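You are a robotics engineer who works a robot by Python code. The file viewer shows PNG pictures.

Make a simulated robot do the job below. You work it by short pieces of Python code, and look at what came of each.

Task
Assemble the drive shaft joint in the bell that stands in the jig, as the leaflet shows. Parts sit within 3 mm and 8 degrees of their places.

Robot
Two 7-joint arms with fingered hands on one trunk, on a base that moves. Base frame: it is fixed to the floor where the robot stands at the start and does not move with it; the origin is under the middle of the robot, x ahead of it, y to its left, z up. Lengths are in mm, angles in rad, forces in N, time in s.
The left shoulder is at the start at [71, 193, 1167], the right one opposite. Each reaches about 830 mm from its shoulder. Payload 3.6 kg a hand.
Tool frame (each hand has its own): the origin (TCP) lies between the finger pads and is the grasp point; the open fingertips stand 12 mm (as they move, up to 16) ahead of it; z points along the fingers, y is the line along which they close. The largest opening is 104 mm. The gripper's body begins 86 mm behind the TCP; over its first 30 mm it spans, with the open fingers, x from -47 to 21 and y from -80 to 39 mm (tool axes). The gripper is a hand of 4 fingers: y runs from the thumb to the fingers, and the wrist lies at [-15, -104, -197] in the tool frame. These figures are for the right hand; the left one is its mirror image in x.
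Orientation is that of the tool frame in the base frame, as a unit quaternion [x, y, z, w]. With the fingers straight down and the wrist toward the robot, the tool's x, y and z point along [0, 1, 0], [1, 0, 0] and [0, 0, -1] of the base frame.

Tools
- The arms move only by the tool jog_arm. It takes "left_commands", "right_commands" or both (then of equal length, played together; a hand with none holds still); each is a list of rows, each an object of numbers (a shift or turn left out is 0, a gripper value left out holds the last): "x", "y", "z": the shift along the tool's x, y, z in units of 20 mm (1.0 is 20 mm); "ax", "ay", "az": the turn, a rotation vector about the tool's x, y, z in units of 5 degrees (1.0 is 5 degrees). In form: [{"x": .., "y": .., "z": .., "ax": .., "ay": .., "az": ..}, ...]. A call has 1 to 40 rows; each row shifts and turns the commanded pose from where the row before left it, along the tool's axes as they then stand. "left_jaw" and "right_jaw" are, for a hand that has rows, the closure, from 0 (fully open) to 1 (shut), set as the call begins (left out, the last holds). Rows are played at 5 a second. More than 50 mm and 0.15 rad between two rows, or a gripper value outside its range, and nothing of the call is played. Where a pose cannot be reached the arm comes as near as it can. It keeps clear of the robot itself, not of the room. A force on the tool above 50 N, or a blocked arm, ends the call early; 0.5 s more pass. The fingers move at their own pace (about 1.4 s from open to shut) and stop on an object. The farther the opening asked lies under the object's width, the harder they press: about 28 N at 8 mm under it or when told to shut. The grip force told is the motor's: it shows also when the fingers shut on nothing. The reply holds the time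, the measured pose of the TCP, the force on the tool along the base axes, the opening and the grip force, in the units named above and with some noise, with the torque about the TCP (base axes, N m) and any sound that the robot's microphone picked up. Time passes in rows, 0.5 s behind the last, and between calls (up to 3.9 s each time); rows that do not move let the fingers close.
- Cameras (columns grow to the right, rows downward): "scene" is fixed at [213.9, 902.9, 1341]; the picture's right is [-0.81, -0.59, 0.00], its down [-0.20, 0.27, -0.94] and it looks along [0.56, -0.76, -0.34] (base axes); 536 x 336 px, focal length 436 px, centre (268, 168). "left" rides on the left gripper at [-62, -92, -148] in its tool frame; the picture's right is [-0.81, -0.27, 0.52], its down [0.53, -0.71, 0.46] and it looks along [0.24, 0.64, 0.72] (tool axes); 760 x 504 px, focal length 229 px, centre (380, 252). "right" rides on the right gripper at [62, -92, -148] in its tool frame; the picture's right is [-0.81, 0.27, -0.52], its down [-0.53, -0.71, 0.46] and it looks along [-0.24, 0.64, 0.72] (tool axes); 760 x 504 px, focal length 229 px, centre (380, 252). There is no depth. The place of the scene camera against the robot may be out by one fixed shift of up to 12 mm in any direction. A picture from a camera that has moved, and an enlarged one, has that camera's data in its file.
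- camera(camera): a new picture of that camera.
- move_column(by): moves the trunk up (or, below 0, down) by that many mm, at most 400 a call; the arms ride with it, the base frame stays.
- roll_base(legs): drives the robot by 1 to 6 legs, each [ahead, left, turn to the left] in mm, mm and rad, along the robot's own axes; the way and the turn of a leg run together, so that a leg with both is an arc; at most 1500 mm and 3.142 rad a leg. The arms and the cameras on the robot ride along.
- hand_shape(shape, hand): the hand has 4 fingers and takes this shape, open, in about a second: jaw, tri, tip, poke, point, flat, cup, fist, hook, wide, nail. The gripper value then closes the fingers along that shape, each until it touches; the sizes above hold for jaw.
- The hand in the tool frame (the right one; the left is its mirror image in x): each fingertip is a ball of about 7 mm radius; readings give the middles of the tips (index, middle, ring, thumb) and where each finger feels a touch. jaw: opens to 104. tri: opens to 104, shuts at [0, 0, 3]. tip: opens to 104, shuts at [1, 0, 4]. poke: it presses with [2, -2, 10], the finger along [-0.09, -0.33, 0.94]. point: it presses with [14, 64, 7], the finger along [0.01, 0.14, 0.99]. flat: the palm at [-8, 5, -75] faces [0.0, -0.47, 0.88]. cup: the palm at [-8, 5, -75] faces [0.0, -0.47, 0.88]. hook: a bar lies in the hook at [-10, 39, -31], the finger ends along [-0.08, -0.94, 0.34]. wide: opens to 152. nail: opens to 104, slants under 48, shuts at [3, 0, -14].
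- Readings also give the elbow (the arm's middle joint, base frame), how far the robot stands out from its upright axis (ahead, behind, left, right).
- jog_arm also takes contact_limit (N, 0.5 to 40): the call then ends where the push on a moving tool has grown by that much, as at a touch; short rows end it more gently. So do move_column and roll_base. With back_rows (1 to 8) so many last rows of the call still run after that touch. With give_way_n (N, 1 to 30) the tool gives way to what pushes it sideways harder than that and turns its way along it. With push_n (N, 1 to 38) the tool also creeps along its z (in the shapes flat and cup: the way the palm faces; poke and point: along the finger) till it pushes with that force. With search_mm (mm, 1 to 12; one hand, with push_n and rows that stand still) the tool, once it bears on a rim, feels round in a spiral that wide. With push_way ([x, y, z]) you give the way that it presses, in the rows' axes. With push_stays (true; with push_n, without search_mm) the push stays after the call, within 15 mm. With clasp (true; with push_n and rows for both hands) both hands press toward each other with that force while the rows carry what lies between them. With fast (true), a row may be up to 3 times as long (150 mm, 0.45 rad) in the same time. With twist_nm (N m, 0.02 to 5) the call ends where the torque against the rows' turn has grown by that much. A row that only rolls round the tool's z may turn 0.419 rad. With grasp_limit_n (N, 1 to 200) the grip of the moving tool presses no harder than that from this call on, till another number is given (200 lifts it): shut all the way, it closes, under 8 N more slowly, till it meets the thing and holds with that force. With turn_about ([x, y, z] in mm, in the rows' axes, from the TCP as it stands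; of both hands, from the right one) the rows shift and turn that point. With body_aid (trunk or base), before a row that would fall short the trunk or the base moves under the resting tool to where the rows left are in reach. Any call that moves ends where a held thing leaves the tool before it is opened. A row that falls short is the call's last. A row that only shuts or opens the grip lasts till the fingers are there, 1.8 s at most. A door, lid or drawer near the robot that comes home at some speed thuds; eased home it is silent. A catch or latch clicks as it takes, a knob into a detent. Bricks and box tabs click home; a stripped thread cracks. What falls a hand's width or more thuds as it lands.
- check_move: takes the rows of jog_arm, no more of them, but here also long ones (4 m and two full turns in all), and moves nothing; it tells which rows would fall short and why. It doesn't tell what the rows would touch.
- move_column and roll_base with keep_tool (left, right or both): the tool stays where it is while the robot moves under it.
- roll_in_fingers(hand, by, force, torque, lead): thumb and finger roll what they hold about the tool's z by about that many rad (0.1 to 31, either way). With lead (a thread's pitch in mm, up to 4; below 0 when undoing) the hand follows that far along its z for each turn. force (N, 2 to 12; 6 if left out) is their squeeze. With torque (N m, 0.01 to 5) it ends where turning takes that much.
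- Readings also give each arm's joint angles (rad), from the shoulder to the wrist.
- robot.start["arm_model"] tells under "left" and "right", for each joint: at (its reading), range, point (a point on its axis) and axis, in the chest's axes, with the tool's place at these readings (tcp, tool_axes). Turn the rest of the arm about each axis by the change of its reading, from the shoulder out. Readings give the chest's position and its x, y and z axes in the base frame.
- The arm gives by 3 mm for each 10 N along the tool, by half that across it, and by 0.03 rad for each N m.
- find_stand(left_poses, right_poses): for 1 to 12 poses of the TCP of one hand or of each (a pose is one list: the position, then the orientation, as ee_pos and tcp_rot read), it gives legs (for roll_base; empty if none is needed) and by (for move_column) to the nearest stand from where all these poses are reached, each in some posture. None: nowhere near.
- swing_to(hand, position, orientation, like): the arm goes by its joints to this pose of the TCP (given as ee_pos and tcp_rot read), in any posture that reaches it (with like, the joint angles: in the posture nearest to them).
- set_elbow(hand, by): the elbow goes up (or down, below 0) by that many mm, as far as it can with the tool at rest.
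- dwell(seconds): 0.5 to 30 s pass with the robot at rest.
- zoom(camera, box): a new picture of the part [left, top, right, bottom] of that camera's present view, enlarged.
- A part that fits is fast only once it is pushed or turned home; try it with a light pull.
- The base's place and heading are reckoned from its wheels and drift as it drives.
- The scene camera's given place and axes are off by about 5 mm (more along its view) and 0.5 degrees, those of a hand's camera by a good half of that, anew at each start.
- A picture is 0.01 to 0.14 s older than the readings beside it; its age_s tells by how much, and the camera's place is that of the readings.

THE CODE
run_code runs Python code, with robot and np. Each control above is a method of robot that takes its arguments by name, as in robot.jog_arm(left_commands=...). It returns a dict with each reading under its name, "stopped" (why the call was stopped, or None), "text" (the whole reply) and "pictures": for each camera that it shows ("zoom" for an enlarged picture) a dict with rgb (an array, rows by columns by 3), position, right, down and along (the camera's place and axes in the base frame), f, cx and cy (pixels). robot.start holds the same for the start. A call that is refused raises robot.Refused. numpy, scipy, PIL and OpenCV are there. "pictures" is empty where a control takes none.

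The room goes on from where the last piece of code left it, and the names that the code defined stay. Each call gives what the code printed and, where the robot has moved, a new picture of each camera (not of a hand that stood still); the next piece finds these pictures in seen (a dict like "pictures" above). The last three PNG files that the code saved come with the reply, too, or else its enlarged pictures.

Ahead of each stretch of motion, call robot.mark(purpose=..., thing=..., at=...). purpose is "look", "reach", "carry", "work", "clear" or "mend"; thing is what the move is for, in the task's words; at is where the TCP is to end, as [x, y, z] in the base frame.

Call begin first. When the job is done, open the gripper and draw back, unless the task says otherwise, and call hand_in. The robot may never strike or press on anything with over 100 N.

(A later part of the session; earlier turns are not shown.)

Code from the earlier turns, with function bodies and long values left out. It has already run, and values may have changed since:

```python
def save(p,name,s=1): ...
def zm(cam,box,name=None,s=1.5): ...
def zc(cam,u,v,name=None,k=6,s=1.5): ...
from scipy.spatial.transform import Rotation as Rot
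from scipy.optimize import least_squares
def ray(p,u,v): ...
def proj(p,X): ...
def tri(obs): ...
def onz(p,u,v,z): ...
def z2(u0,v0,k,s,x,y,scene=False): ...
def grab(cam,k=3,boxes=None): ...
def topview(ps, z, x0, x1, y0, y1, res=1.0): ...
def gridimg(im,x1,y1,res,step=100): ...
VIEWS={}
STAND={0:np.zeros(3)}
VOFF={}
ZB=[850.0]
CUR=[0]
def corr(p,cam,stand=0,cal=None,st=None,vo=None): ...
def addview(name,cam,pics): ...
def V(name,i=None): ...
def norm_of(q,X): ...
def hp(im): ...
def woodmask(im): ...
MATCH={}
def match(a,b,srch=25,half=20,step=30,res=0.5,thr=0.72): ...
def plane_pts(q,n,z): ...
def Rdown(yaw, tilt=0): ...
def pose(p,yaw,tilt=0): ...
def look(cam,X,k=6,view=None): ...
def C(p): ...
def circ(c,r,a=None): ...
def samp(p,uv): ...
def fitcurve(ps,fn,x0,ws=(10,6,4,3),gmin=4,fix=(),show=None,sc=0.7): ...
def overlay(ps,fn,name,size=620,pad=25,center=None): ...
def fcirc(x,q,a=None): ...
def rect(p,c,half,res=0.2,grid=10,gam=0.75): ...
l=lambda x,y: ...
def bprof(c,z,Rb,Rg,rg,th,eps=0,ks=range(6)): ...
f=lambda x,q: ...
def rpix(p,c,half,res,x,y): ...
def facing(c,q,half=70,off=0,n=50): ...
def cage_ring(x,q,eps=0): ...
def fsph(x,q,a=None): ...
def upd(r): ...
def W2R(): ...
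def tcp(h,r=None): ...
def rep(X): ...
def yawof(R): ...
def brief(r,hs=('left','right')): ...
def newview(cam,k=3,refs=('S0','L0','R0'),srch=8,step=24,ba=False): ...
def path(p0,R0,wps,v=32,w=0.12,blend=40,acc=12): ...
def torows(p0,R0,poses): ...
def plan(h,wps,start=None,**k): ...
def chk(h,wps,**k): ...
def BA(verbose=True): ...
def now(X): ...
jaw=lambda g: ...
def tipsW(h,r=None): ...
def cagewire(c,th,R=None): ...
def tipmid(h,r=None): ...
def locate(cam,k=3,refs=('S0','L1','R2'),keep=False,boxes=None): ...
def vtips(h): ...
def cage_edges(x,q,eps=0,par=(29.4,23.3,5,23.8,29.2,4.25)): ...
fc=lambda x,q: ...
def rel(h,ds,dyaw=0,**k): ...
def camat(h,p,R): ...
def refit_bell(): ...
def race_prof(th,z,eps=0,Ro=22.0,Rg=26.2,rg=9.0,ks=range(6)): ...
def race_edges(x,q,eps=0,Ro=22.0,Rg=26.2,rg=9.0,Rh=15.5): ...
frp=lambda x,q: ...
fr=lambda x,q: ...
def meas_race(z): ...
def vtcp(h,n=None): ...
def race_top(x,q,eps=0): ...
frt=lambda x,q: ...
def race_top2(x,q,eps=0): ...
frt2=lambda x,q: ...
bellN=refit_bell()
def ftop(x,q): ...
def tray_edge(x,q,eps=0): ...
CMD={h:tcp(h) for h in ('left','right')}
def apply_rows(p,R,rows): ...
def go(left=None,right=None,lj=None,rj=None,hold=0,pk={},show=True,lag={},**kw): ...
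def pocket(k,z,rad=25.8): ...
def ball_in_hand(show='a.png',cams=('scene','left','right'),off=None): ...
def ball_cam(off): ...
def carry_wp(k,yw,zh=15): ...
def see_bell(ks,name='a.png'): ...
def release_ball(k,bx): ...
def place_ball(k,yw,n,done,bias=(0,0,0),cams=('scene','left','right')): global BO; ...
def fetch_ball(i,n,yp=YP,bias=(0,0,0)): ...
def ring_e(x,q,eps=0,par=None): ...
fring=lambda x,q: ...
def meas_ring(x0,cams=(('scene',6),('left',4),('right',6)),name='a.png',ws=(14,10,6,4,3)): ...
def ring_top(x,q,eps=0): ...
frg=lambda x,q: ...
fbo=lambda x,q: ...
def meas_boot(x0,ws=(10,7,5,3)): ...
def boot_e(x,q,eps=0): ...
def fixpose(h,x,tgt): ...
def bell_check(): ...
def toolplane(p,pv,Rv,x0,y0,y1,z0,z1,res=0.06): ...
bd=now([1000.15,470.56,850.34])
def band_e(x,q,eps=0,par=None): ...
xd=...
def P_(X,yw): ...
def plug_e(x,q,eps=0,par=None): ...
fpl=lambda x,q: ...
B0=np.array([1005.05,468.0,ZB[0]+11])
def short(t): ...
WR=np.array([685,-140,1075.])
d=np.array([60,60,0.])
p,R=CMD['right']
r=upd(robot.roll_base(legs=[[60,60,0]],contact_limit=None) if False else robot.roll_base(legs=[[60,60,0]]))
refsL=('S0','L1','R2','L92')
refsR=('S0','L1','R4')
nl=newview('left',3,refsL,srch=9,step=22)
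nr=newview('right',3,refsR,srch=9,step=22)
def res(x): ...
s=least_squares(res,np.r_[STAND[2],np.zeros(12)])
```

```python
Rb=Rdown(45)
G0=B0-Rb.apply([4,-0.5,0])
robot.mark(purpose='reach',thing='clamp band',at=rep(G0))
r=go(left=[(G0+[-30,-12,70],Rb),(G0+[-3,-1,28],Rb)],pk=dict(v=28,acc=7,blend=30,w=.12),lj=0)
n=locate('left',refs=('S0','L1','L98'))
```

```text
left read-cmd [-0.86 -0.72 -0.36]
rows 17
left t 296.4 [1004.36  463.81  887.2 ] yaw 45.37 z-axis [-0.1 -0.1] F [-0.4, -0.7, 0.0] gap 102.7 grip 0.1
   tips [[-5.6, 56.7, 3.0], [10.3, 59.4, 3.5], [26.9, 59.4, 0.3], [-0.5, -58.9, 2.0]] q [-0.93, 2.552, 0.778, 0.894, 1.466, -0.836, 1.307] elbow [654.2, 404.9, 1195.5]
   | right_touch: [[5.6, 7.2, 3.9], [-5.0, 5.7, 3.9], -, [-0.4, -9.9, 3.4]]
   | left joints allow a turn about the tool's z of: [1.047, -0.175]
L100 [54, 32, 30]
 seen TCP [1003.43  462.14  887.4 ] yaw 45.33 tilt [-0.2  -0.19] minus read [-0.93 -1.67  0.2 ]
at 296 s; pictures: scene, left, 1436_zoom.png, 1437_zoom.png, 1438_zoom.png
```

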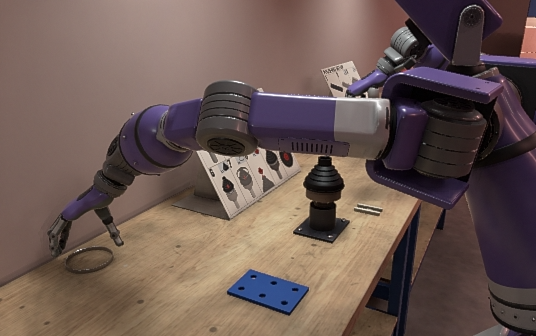

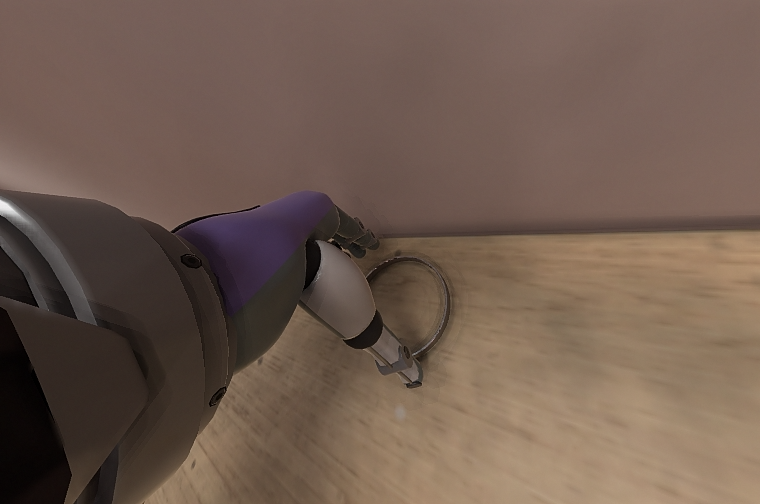

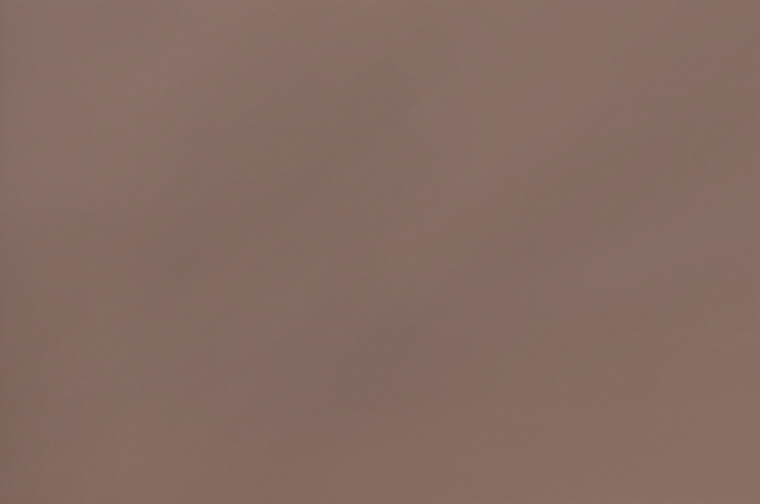

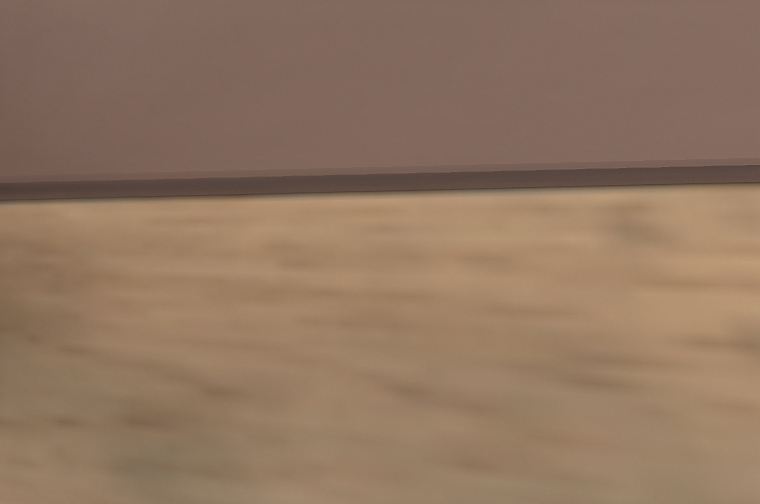

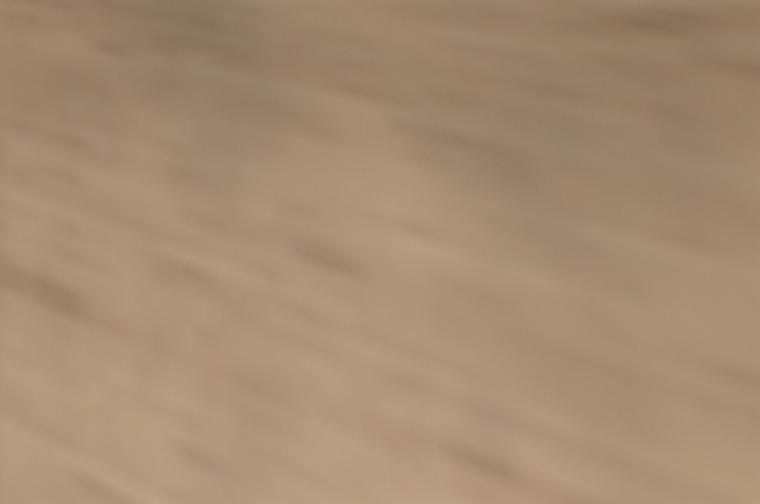

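```python
fb=lambda x,q:(band_e(x,q,0),band_e(x,q,.01))
ps=[look('left',bd+[0,0,4],4.5),look('scene',bd+[0,0,10],5),look('right',bd+[0,0,4],6)]
x,e,n=fitcurve(ps,fb,xd,ws=(6,4,3,2),gmin=4,fix=(3,4));print(x,e,n)
x1,e,n=fitcurve(ps[:1],fb,np.r_[x[:2],ZB[0],0,0,x[5:]],ws=(4,3,2),gmin=4,fix=(2,3,4));print(x1,e,n)
tp=vtips('left');print(tp, np.linalg.norm(tp[:,:2]-x1[:2],axis=1))
def sph(c,q,r=7):
    v=c-q['position'];v/=np.linalg.norm(v);a=np.cross(v,[0,0,1]);a/=np.linalg.norm(a);b=np.cross(v,a);t=np.linspace(0,2*np.pi,24)
    return c+r*(np.cos(t)[:,None]*a+np.sin(t)[:,None]*b)
overlay(ps[:2],lambda q:[fb(x1,q)[0][::3],np.concatenate([sph(c,q) for c in tp])],'a.png',900,25)
```

```text
[1005.19  468.17  848.71    0.      0.      7.07   47.86   45.93] 0.28 482
[1005.29  468.2   848.56    0.      0.      7.19   47.84   45.94] 0.45 115
[[1047.26  498.52  884.12]
 [1037.85  511.61  883.61]
 [1026.05  523.29  886.81]
 [ 962.37  419.89  885.68]] [51.78 54.26 58.87 64.62]
at 296 s; pictures: a.png
```

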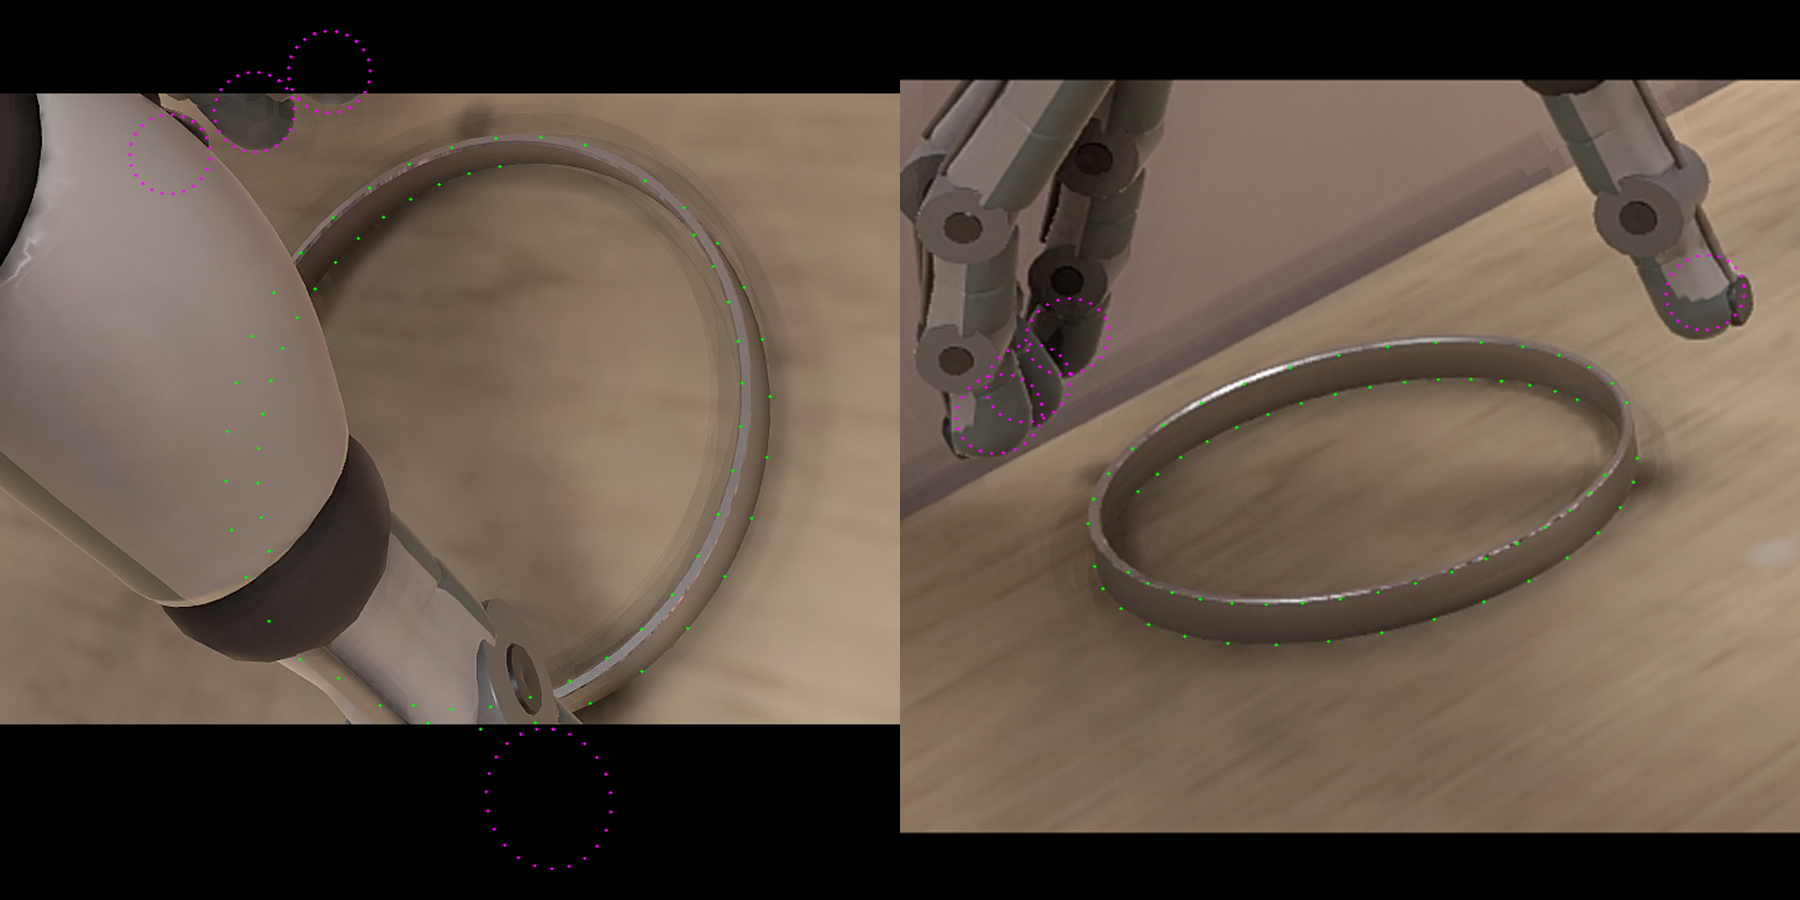

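```python
xd=x1.copy();bd=x1[:3].copy()
pv,Rv=vtcp('left');print('band in tool',Rv.inv().apply(bd-pv))
tgt=bd-Rv.apply([3.5,-0.6,0]);dxy=tgt-pv;dxy[2]=0;print(dxy)
rows=rel('left',[dxy+[0,0,-13],dxy+[0,0,ZB[0]+9-pv[2]]],v=4.5,acc=3,blend=4)
print(short(robot.check_move(left_commands=rows)['text']))
r=go(left=rows,contact_limit=3)
print(r['left_touch'])
n=locate('left',refs=('S0','L1','L100'))
ps=[look('left',bd+[0,0,4],3),look('scene',bd+[0,0,10],5)]
x,e,n=fitcurve(ps,fb,xd,ws=(4,3,2),gmin=4,fix=(3,4,5,6,7));print(x,e,n)
tp=vtips('left');print(tp-[0,0,ZB[0]], np.linalg.norm(tp[:,:2]-x[:2],axis=1))
overlay(ps[:2],lambda q:[fb(x,q)[0][::3],np.concatenate([sph(c,q) for c in tp])],'a.png',900,25)
```

```text
band in tool [ 2.94  5.81 38.81]
[4.77 4.03 0.  ]
every row is in reach left fingertips at the last pose, as now bent (base frame): [[1056.0, 502.0, 855.0], [1046.0, 515.0, 854.0], [1034.0, 527.0, 858.0], [970.0, 424.0, 856.0]]
left read-cmd [-1.    0.24  2.86]
rows 9
STOPPED: stopped in row 9 (left hand): the force on the tool changed by as much as was asked; the commanded pose now lies on the row's line, as far along as the tool got
left t 298.8 [1008.85  468.62  860.5 ] yaw 45.37 z-axis [-0.1  0. ] F [-0.1, 0.8, 0.0] gap 102.7 grip 0.1
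   tips [[-5.6, 56.7, 3.0], [10.3, 59.4, 3.5], [26.9, 59.4, 0.3], [-0.5, -58.9, 2.0]] q [-1.045, 2.562, 0.897, 0.787, 1.407, -0.829, 1.265] elbow [659.8, 400.0, 1166.3]
   | left_touch: [-, [6.9, 62.2, 11.2], -, -]
   | right_touch: [[6.0, 7.1, 4.5], [-4.4, 5.5, 3.9], -, [0.1, -10.0, 2.4]]
   | left joints allow a turn about the tool's z of: [0.698, 0.0]
   | stopped in row 9 (left hand): the force on the tool changed by as much as was asked; the commanded pose now lies on the row's line, as far along as the tool got
[None, [6.9, 62.2, 11.2], None, None]
L101 [36, 15, 0]
 seen TCP [1008.41  467.4   861.32] yaw 45.32 tilt [-0.11 -0.09] minus read [-0.44 -1.22  0.82]
[1004.9   468.2   848.91    0.      0.      7.19   47.84   45.94] 0.31 302
[[1052.25  503.78    9.62]
 [1042.84  516.88    9.12]
 [1031.05  528.55   12.32]
 [ 967.35  425.16   10.91]] [59.22 61.71 65.77 57.12]
at 299 s; pictures: scene, left, a.png
```

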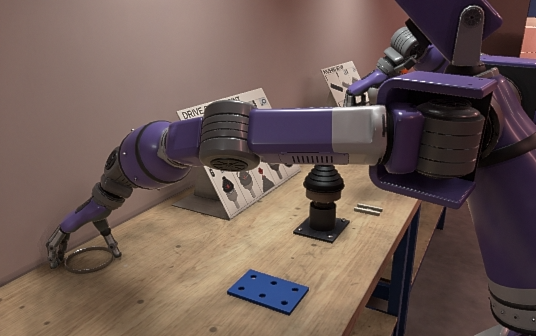

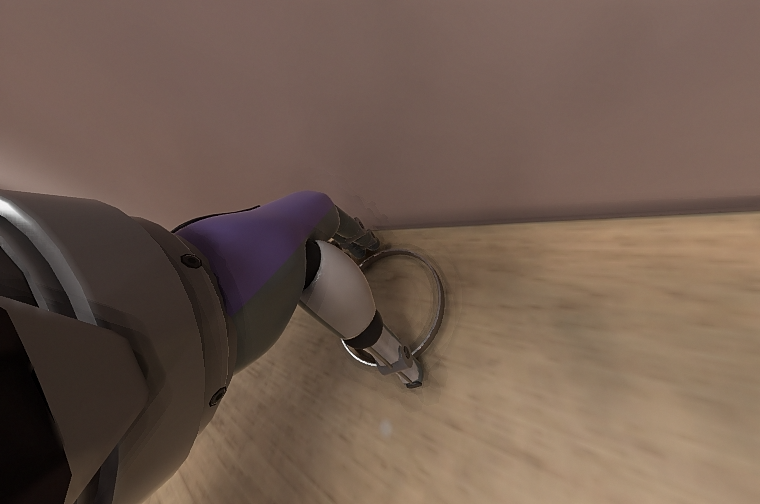

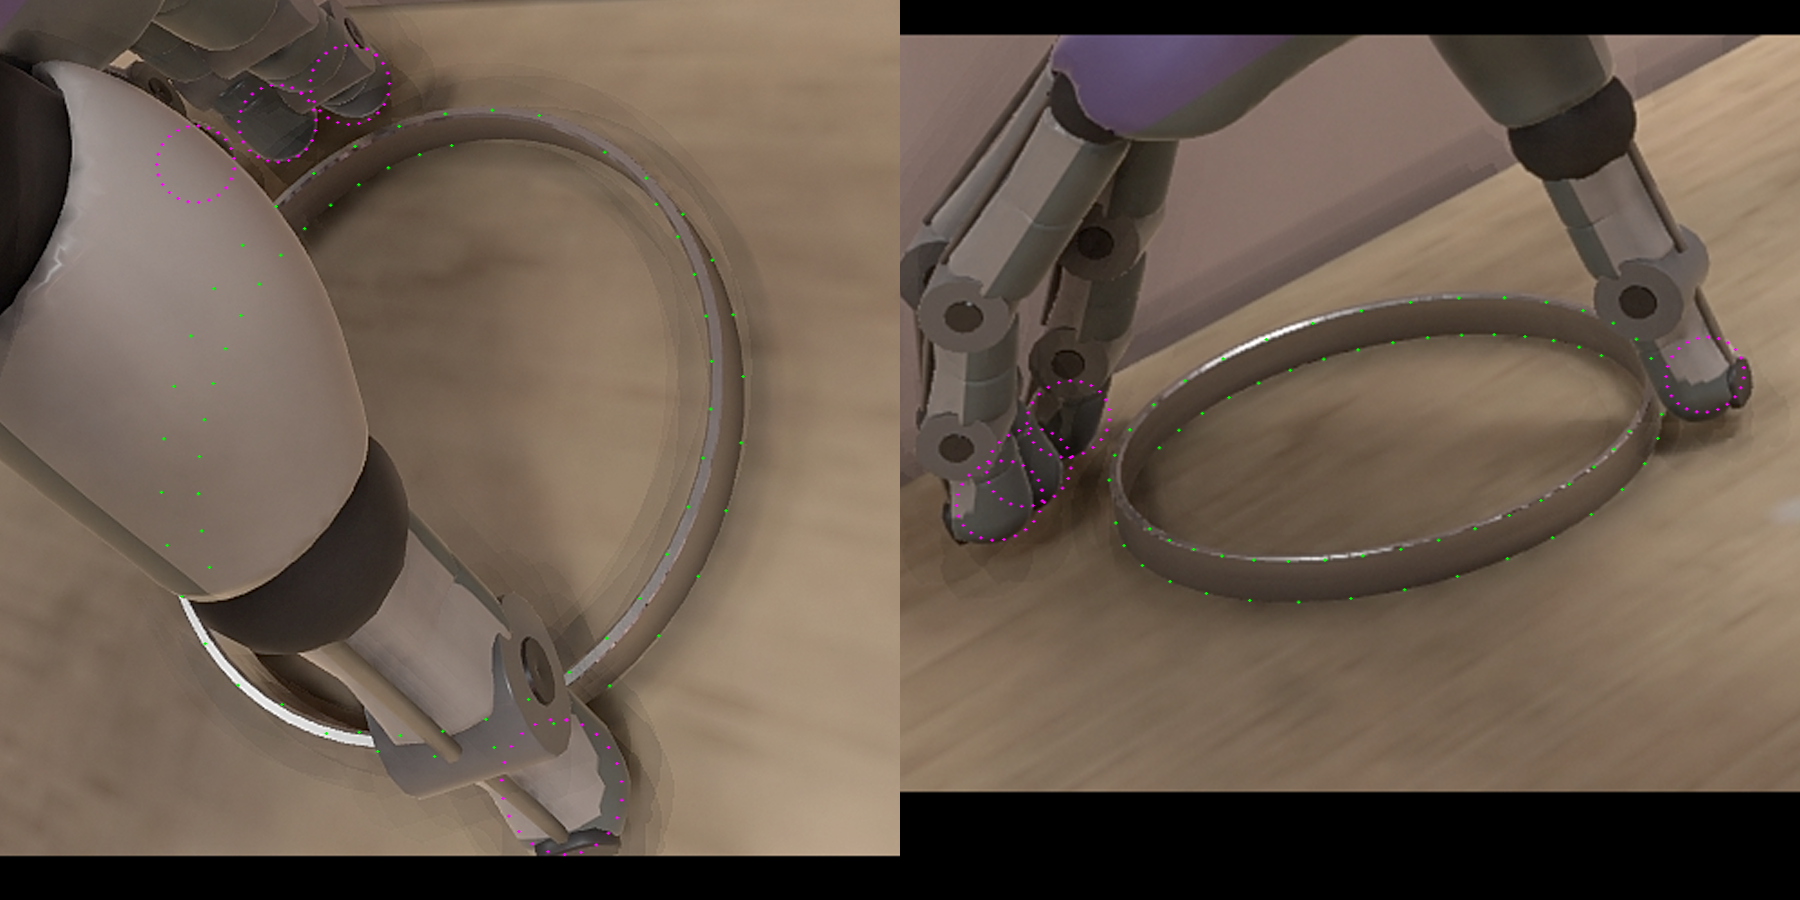

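```python
rows=[{'y':-0.04,'ax':-0.13}]+[{'x':0}]*8
r=go(left=rows,lj=jaw(87),push_n=3,grasp_limit_n=6)
print(r['left_touch'])
n=locate('left',refs=('S0','L1','L100'))
ps=[look('left',bd+[0,0,4],3),look('scene',bd+[0,0,10],5)]
x,e,n=fitcurve(ps,fb,xd,ws=(4,3,2),gmin=4,fix=(5,6,7));print(x,e,n)
tp=vtips('left');print(tp-[0,0,ZB[0]], np.linalg.norm(tp[:,:2]-x[:2],axis=1))
overlay(ps[:2],lambda q:[fb(x,q)[0][::3],np.concatenate([sph(c,q) for c in tp])],'a.png',900,25)
```

```text
left read-cmd [1.26 0.47 0.4 ]
rows 9
left t 300.8 [1009.55  468.52  860.9 ] yaw 45.37 z-axis [0.4 0.3] F [0.3, 0.4, 2.9] gap 93.4 grip 5.8
   tips [[-5.3, 54.5, 3.7], [10.9, 53.2, 3.0], [27.0, 50.6, 0.1], [-0.1, -52.6, 2.7]] q [-1.04, 2.559, 0.888, 0.806, 1.388, -0.824, 1.293] elbow [656.9, 406.1, 1161.3]
   | left_mean force: [0.37, -0.11, 2.34]
   | left_touch: [[-5.3, 48.0, 3.1], [10.6, 51.3, 6.1], -, [0.1, -47.6, 3.0]]
   | right_mean force: [0.11, -0.05, -0.1]
   | right_touch: [[5.3, 7.6, 3.8], [-4.9, 4.6, 3.5], -, [0.1, -10.3, 3.1]]
   | left joints allow a turn about the tool's z of: [0.524, 0.0]
[[-5.3, 48.0, 3.1], [10.6, 51.3, 6.1], None, [0.1, -47.6, 3.0]]
L102 [33, 10, 0]
 seen TCP [1008.03  466.86  860.78] yaw 45.33 tilt [0.32 0.26] minus read [-1.53 -1.66 -0.12]
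[1005.73  468.77  848.68    2.32   -1.78    7.19   47.84   45.94] 0.54 233
[[1050.13  501.9     8.92]
 [1037.69  512.37    9.6 ]
 [1024.4   521.82   12.47]
 [ 971.13  429.4     9.14]] [55.4  54.06 56.24 52.42]
at 301 s; pictures: scene, left, a.png
```

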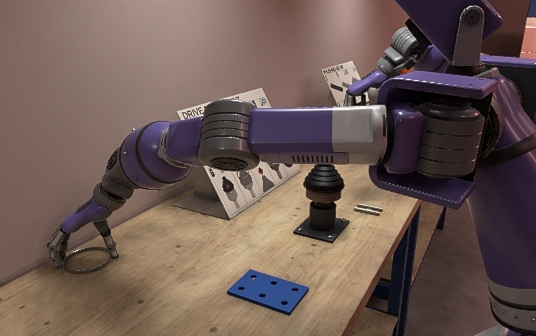

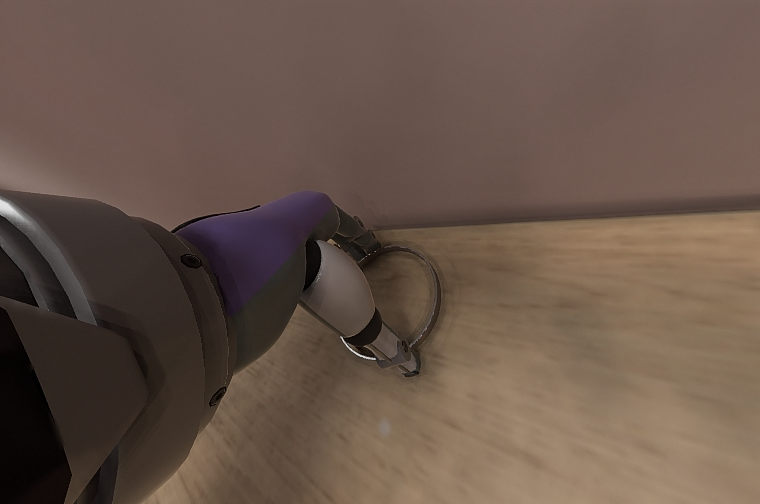

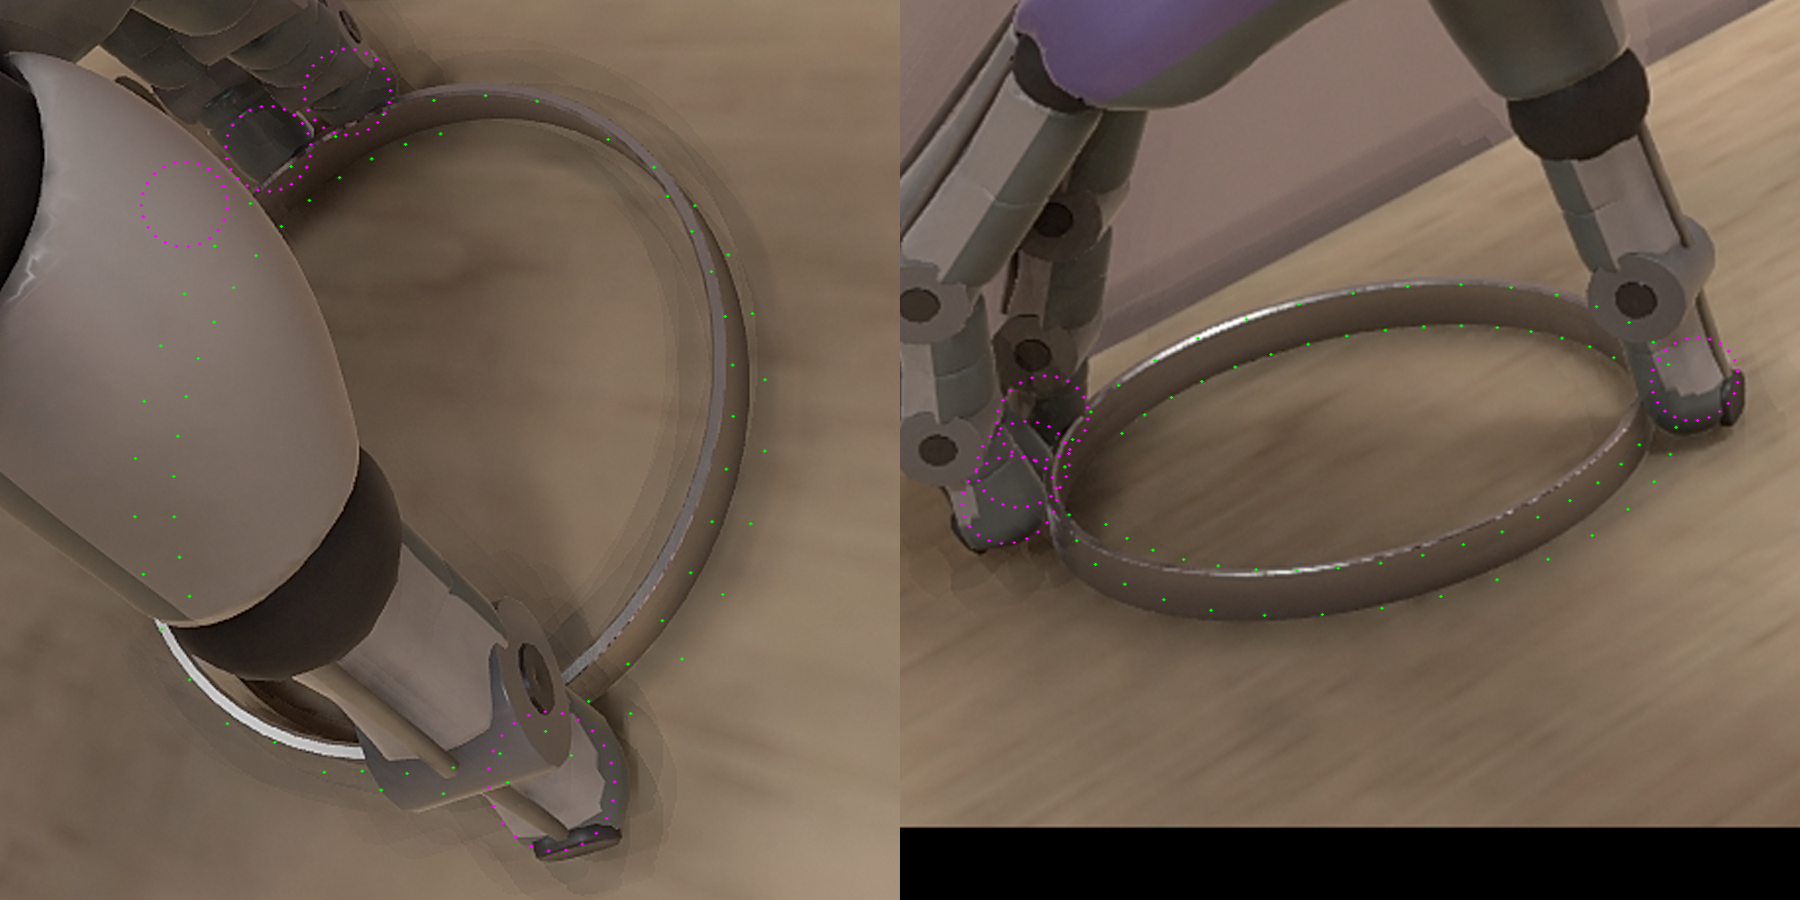

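```python
pv,Rv=vtcp('left')
x0=np.r_[(pv+Rv.apply([3,0.3,0]))[:2],ZB[0],0,0,xd[5:]]
x,e,n=fitcurve(ps,fb,x0,ws=(8,6,4,3,2),gmin=4,fix=(5,6,7));print(x,e,n,'in tool',Rv.inv().apply(x[:3]-pv))
bt=Rv.inv().apply(x[:3]-pv)
robot.mark(purpose='carry',thing='clamp band',at=rep(bellN+[0,0,2]))
r=go(left=rel('left',[[-1,0,10],[-7,-2,26]],v=8,acc=4,blend=6))
n=locate('left',refs=('S0','L1','L100'))
pv,Rv=vtcp('left');c=pv+Rv.apply(bt)
ps=[look('left',c+[0,0,4],3),look('scene',c+[0,0,4],5)]
x,e,n=fitcurve(ps,fb,np.r_[c,0,0,xd[5:]],ws=(8,6,4,3,2),gmin=4,fix=(5,6,7));print(x,e,n,'in tool',Rv.inv().apply(x[:3]-pv))
overlay(ps[:2],lambda q:[fb(x,q)[0][::3]],'a.png',900,45)
```

```text
[1007.53  471.22  848.83   -0.09    0.07    7.19   47.84   45.94] 0.28 299 in tool [ 3.43  2.66 11.97]
left read-cmd [-0.79 -1.22 -1.1 ]
rows 6
left t 302.1 [1001.76  465.3   885.8 ] yaw 45.37 z-axis [0.4 0.3] F [-0.6, 0.6, -0.5] gap 93.4 grip 5.9
   tips [[-6.1, 51.8, 4.5], [11.1, 52.5, 4.6], [26.9, 49.6, 0.3], [0.2, -54.3, 3.0]] q [-0.956, 2.513, 0.867, 0.929, 1.358, -0.867, 1.339] elbow [649.4, 413.2, 1184.7]
   | left_touch: [[-5.2, 46.7, 3.4], [9.6, 47.1, 4.0], -, [-0.3, -48.0, 2.8]]
   | right_touch: [[6.0, 6.2, 4.6], [-5.0, 6.1, 2.4], -, [-0.8, -10.5, 3.6]]
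   | left joints allow a turn about the tool's z of: [0.698, -0.175]
L103 [49, 30, 0]
 seen TCP [1000.95  463.53  884.79] yaw 45.28 tilt [0.33 0.29] minus read [-0.81 -1.77 -1.01]
[999.95 466.98 872.47  -1.3   -1.3    7.19  47.84  45.94] 0.37 282 in tool [ 3.14  1.65 12.33]
at 302 s; pictures: scene, left, a.png
```

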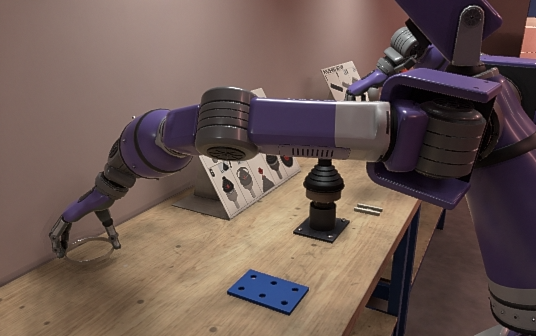

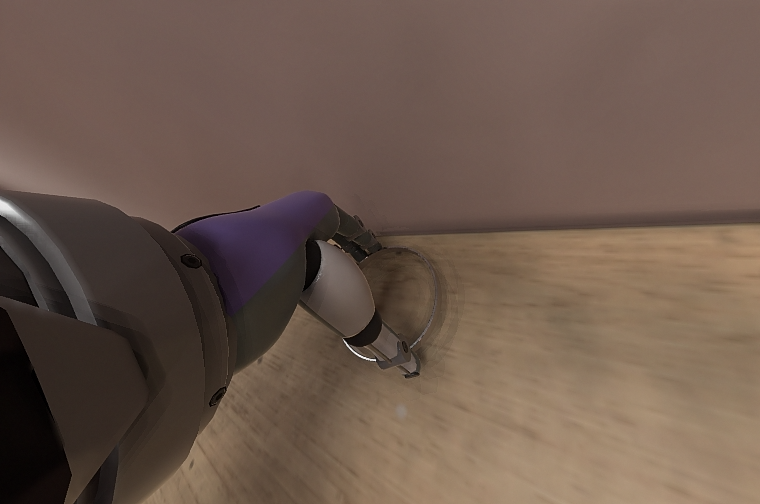

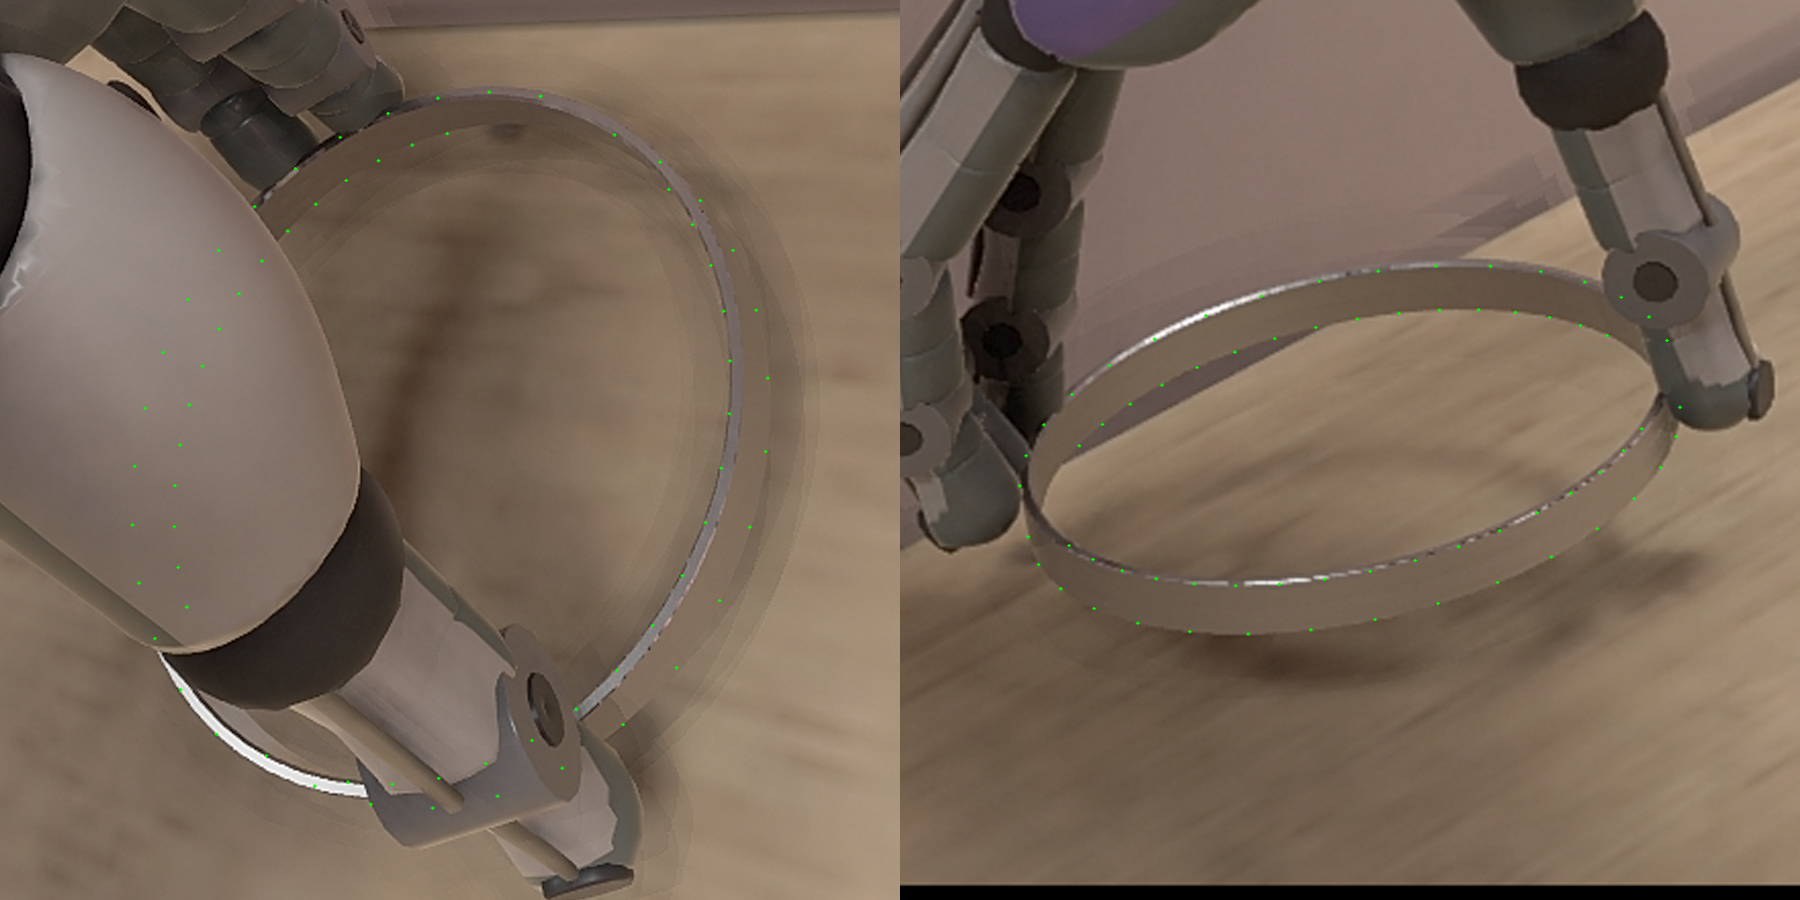

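```python
bt=Rv.inv().apply(x[:3]-pv)
Rf=Rot.from_rotvec(np.radians([x[3],x[4],0])).inv()
R1=Rot.from_euler('z',-52-45.3,degrees=True)*Rf*tcp('left')[1]
T=bellN-R1.apply(bt)
w=[(np.array([930,440,945.]),Rot.from_euler('z',85,degrees=True)*R1),(np.array([745,220,1068.]),Rot.from_euler('z',18,degrees=True)*R1),(T+[0,0,82],R1),(T+[0,0,26],R1)]
rows=plan('left',w,start=CMD['left'],v=24,acc=4,blend=32,w=.10)
P=path(*CMD['left'],w,v=24,acc=4,blend=32,w=.10)
for p_,R_ in P[-12:]:
    c=p_+R_.apply(bt);print(np.round(np.hypot(*(c-bellN)[:2]),1),round(c[2],1),end=' | ')
print(len(rows),short(robot.check_move(left_commands=rows)['text']))
```

```text
137.6 1055.8 | 113.7 1055.7 | 89.7 1055.7 | 65.8 1055.7 | 41.9 1055.7 | 19.5 1054.1 | 6.0 1045.3 | 0.7 1032.3 | 0.0 1018.7 | 0.0 1008.4 | 0.0 1002.0 | 0.0 999.6 | 33 every row is in reach left fingertips at the last pose, as now bent (base frame): [[703.0, 2.0, 1005.0], [717.0, 12.0, 1005.0], [727.0, 25.0, 1010.0], [643.0, 90.0, 1005.0]]
at 302 s; pictures: scene
```

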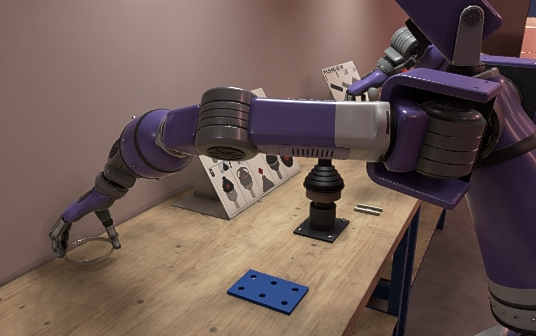

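```python
r=go(left=rows)
def meas_band(cams=('left','right','scene'),loc=True,ws=(8,6,4,3,2),x0=None):
    if loc:
        locate('left',refs=('S0','L1','L98'));locate('right',refs=('S0','L1','R99'))
    pv,Rv=vtcp('left');c=pv+Rv.apply(bt) if x0 is None else np.array(x0[:3])
    ps=[look(cm,c+[0,0,4],{'left':3,'right':4,'scene':6}[cm]) for cm in cams]
    x,e,n=fitcurve(ps,fb,np.r_[c,0,0,xd[5:]],ws=ws,gmin=4,fix=(5,6,7));print('band',x[:3]-bellN,'tilt',x[3:5],e,n,'in tool',Rv.inv().apply(x[:3]-pv))
    overlay(ps,lambda q:[fb(x,q)[0][::3]],'a.png',660,45);return x,ps
x,ps=meas_band()
```

```text
left read-cmd [-4.15  0.94 -3.54]
rows 33
left t 309.0 [ 673.21   48.87 1008.3 ] yaw -52.27 z-axis [1.8 0.7] F [0.1, 0.2, 0.5] gap 90.8 grip 5.7
   tips [[-6.1, 51.8, 4.5], [11.1, 52.5, 4.6], [26.9, 49.6, 0.3], [0.2, -54.3, 3.0]] q [-0.525, 2.525, 1.161, 2.435, 1.178, -0.82, 1.115] elbow [619.4, 406.8, 1304.1]
   | left_touch: [[-4.8, 47.1, 2.9], [10.1, 46.8, 4.4], -, [-0.3, -46.6, 2.4]]
   | right_touch: [[5.9, 7.5, 4.0], [-4.7, 5.9, 3.7], -, [-0.6, -9.7, 3.1]]
   | left joints allow a turn about the tool's z of: [1.222, -0.175]
L104 [325, 270, 176]
 seen TCP [ 673.86   49.05 1008.29] yaw -52.27 tilt [1.81 0.79] minus read [ 0.65  0.18 -0.01]
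R105 [248, 157, 409]
 seen TCP [ 683.44 -140.2  1073.8 ] yaw 25.05 tilt [-0.06 -0.03] minus read [-1.34 -0.41 -1.  ]
band [-3.49  1.2  23.45] tilt [ 1.18 -0.22] 0.55 384 in tool [ 3.22  1.6  11.34]
at 309 s; pictures: scene, left, a.png
```

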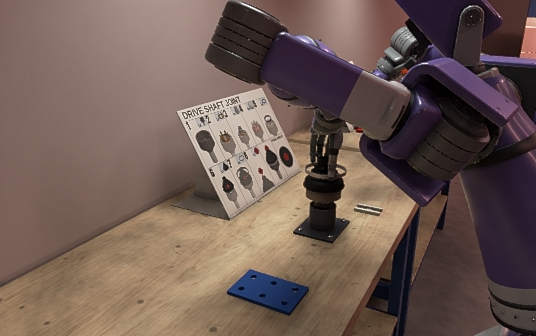

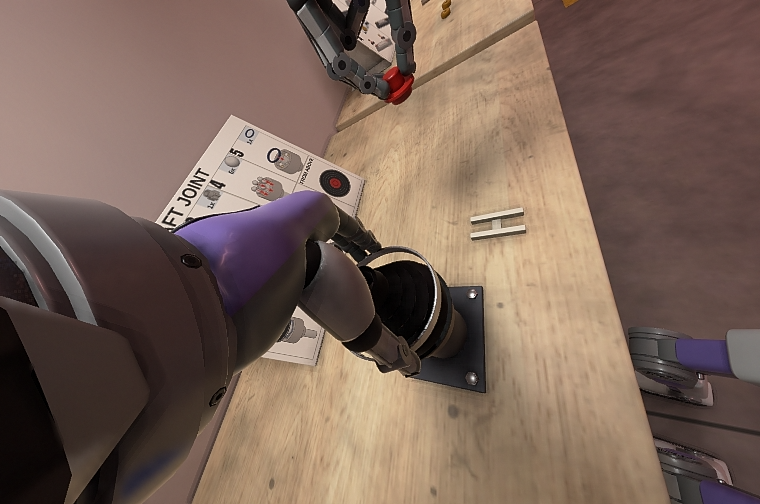

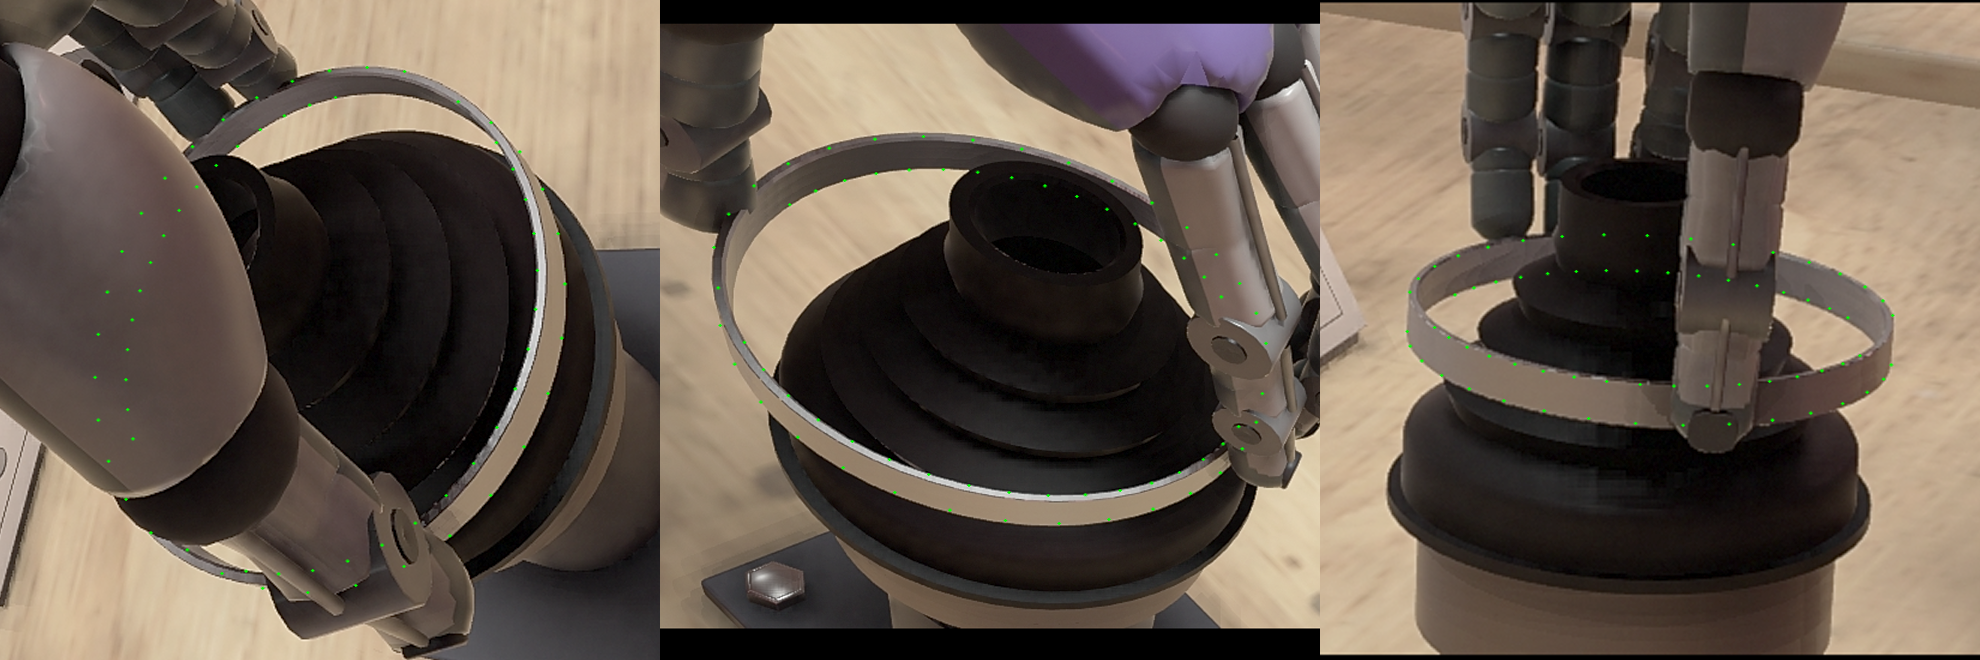

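```python
pn,Rn=fixpose('left',x,bellN+[0.3,0,14])
rows=plan('left',[(pn,Rn),(pn-[0,0,7],Rn)],v=4,w=.02,acc=3,blend=3)
print(short(robot.check_move(left_commands=rows)['text'])[:120])
r=go(left=rows,contact_limit=3)
x,ps=meas_band()
```

```text
every row is in reach left fingertips at the last pose, as now bent (base frame): [[707.0, 1.0, 989.0], [721.0, 11.0, 98
left read-cmd [1.17 1.18 0.42]
rows 6
left t 310.7 [678.21  49.09 992.3 ] yaw -52.16 z-axis [ 1.2 -0.3] F [0.9, 0.2, -0.4] gap 90.6 grip 5.5
   tips [[-5.7, 50.2, 5.5], [10.4, 50.8, 3.8], [26.9, 48.4, -0.2], [1.5, -55.1, 1.8]] q [-0.62, 2.505, 1.18, 2.426, 1.112, -0.84, 1.108] elbow [629.6, 415.2, 1278.0]
   | left_touch: [[-5.5, 44.5, 5.9], [10.8, 46.9, 6.1], -, [0.9, -48.4, 1.2]]
   | right_touch: [[6.1, 6.7, 3.9], [-3.9, 5.6, 4.4], -, [-0.5, -10.1, 3.2]]
   | left joints allow a turn about the tool's z of: [0.349, -0.349]
L106 [323, 262, 169]
 seen TCP [678.52  48.56 992.46] yaw -52.22 tilt [ 1.33 -0.24] minus read [ 0.31 -0.53  0.16]
R107 [262, 165, 429]
 seen TCP [ 683.49 -140.24 1073.82] yaw 25.04 tilt [-0.06 -0.02] minus read [-1.29 -0.44 -1.08]
band [0.34 2.06 7.03] tilt [2.27 0.72] 0.55 359 in tool [ 3.58 -0.08 11.86]
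at 311 s; pictures: scene, left, a.png
```

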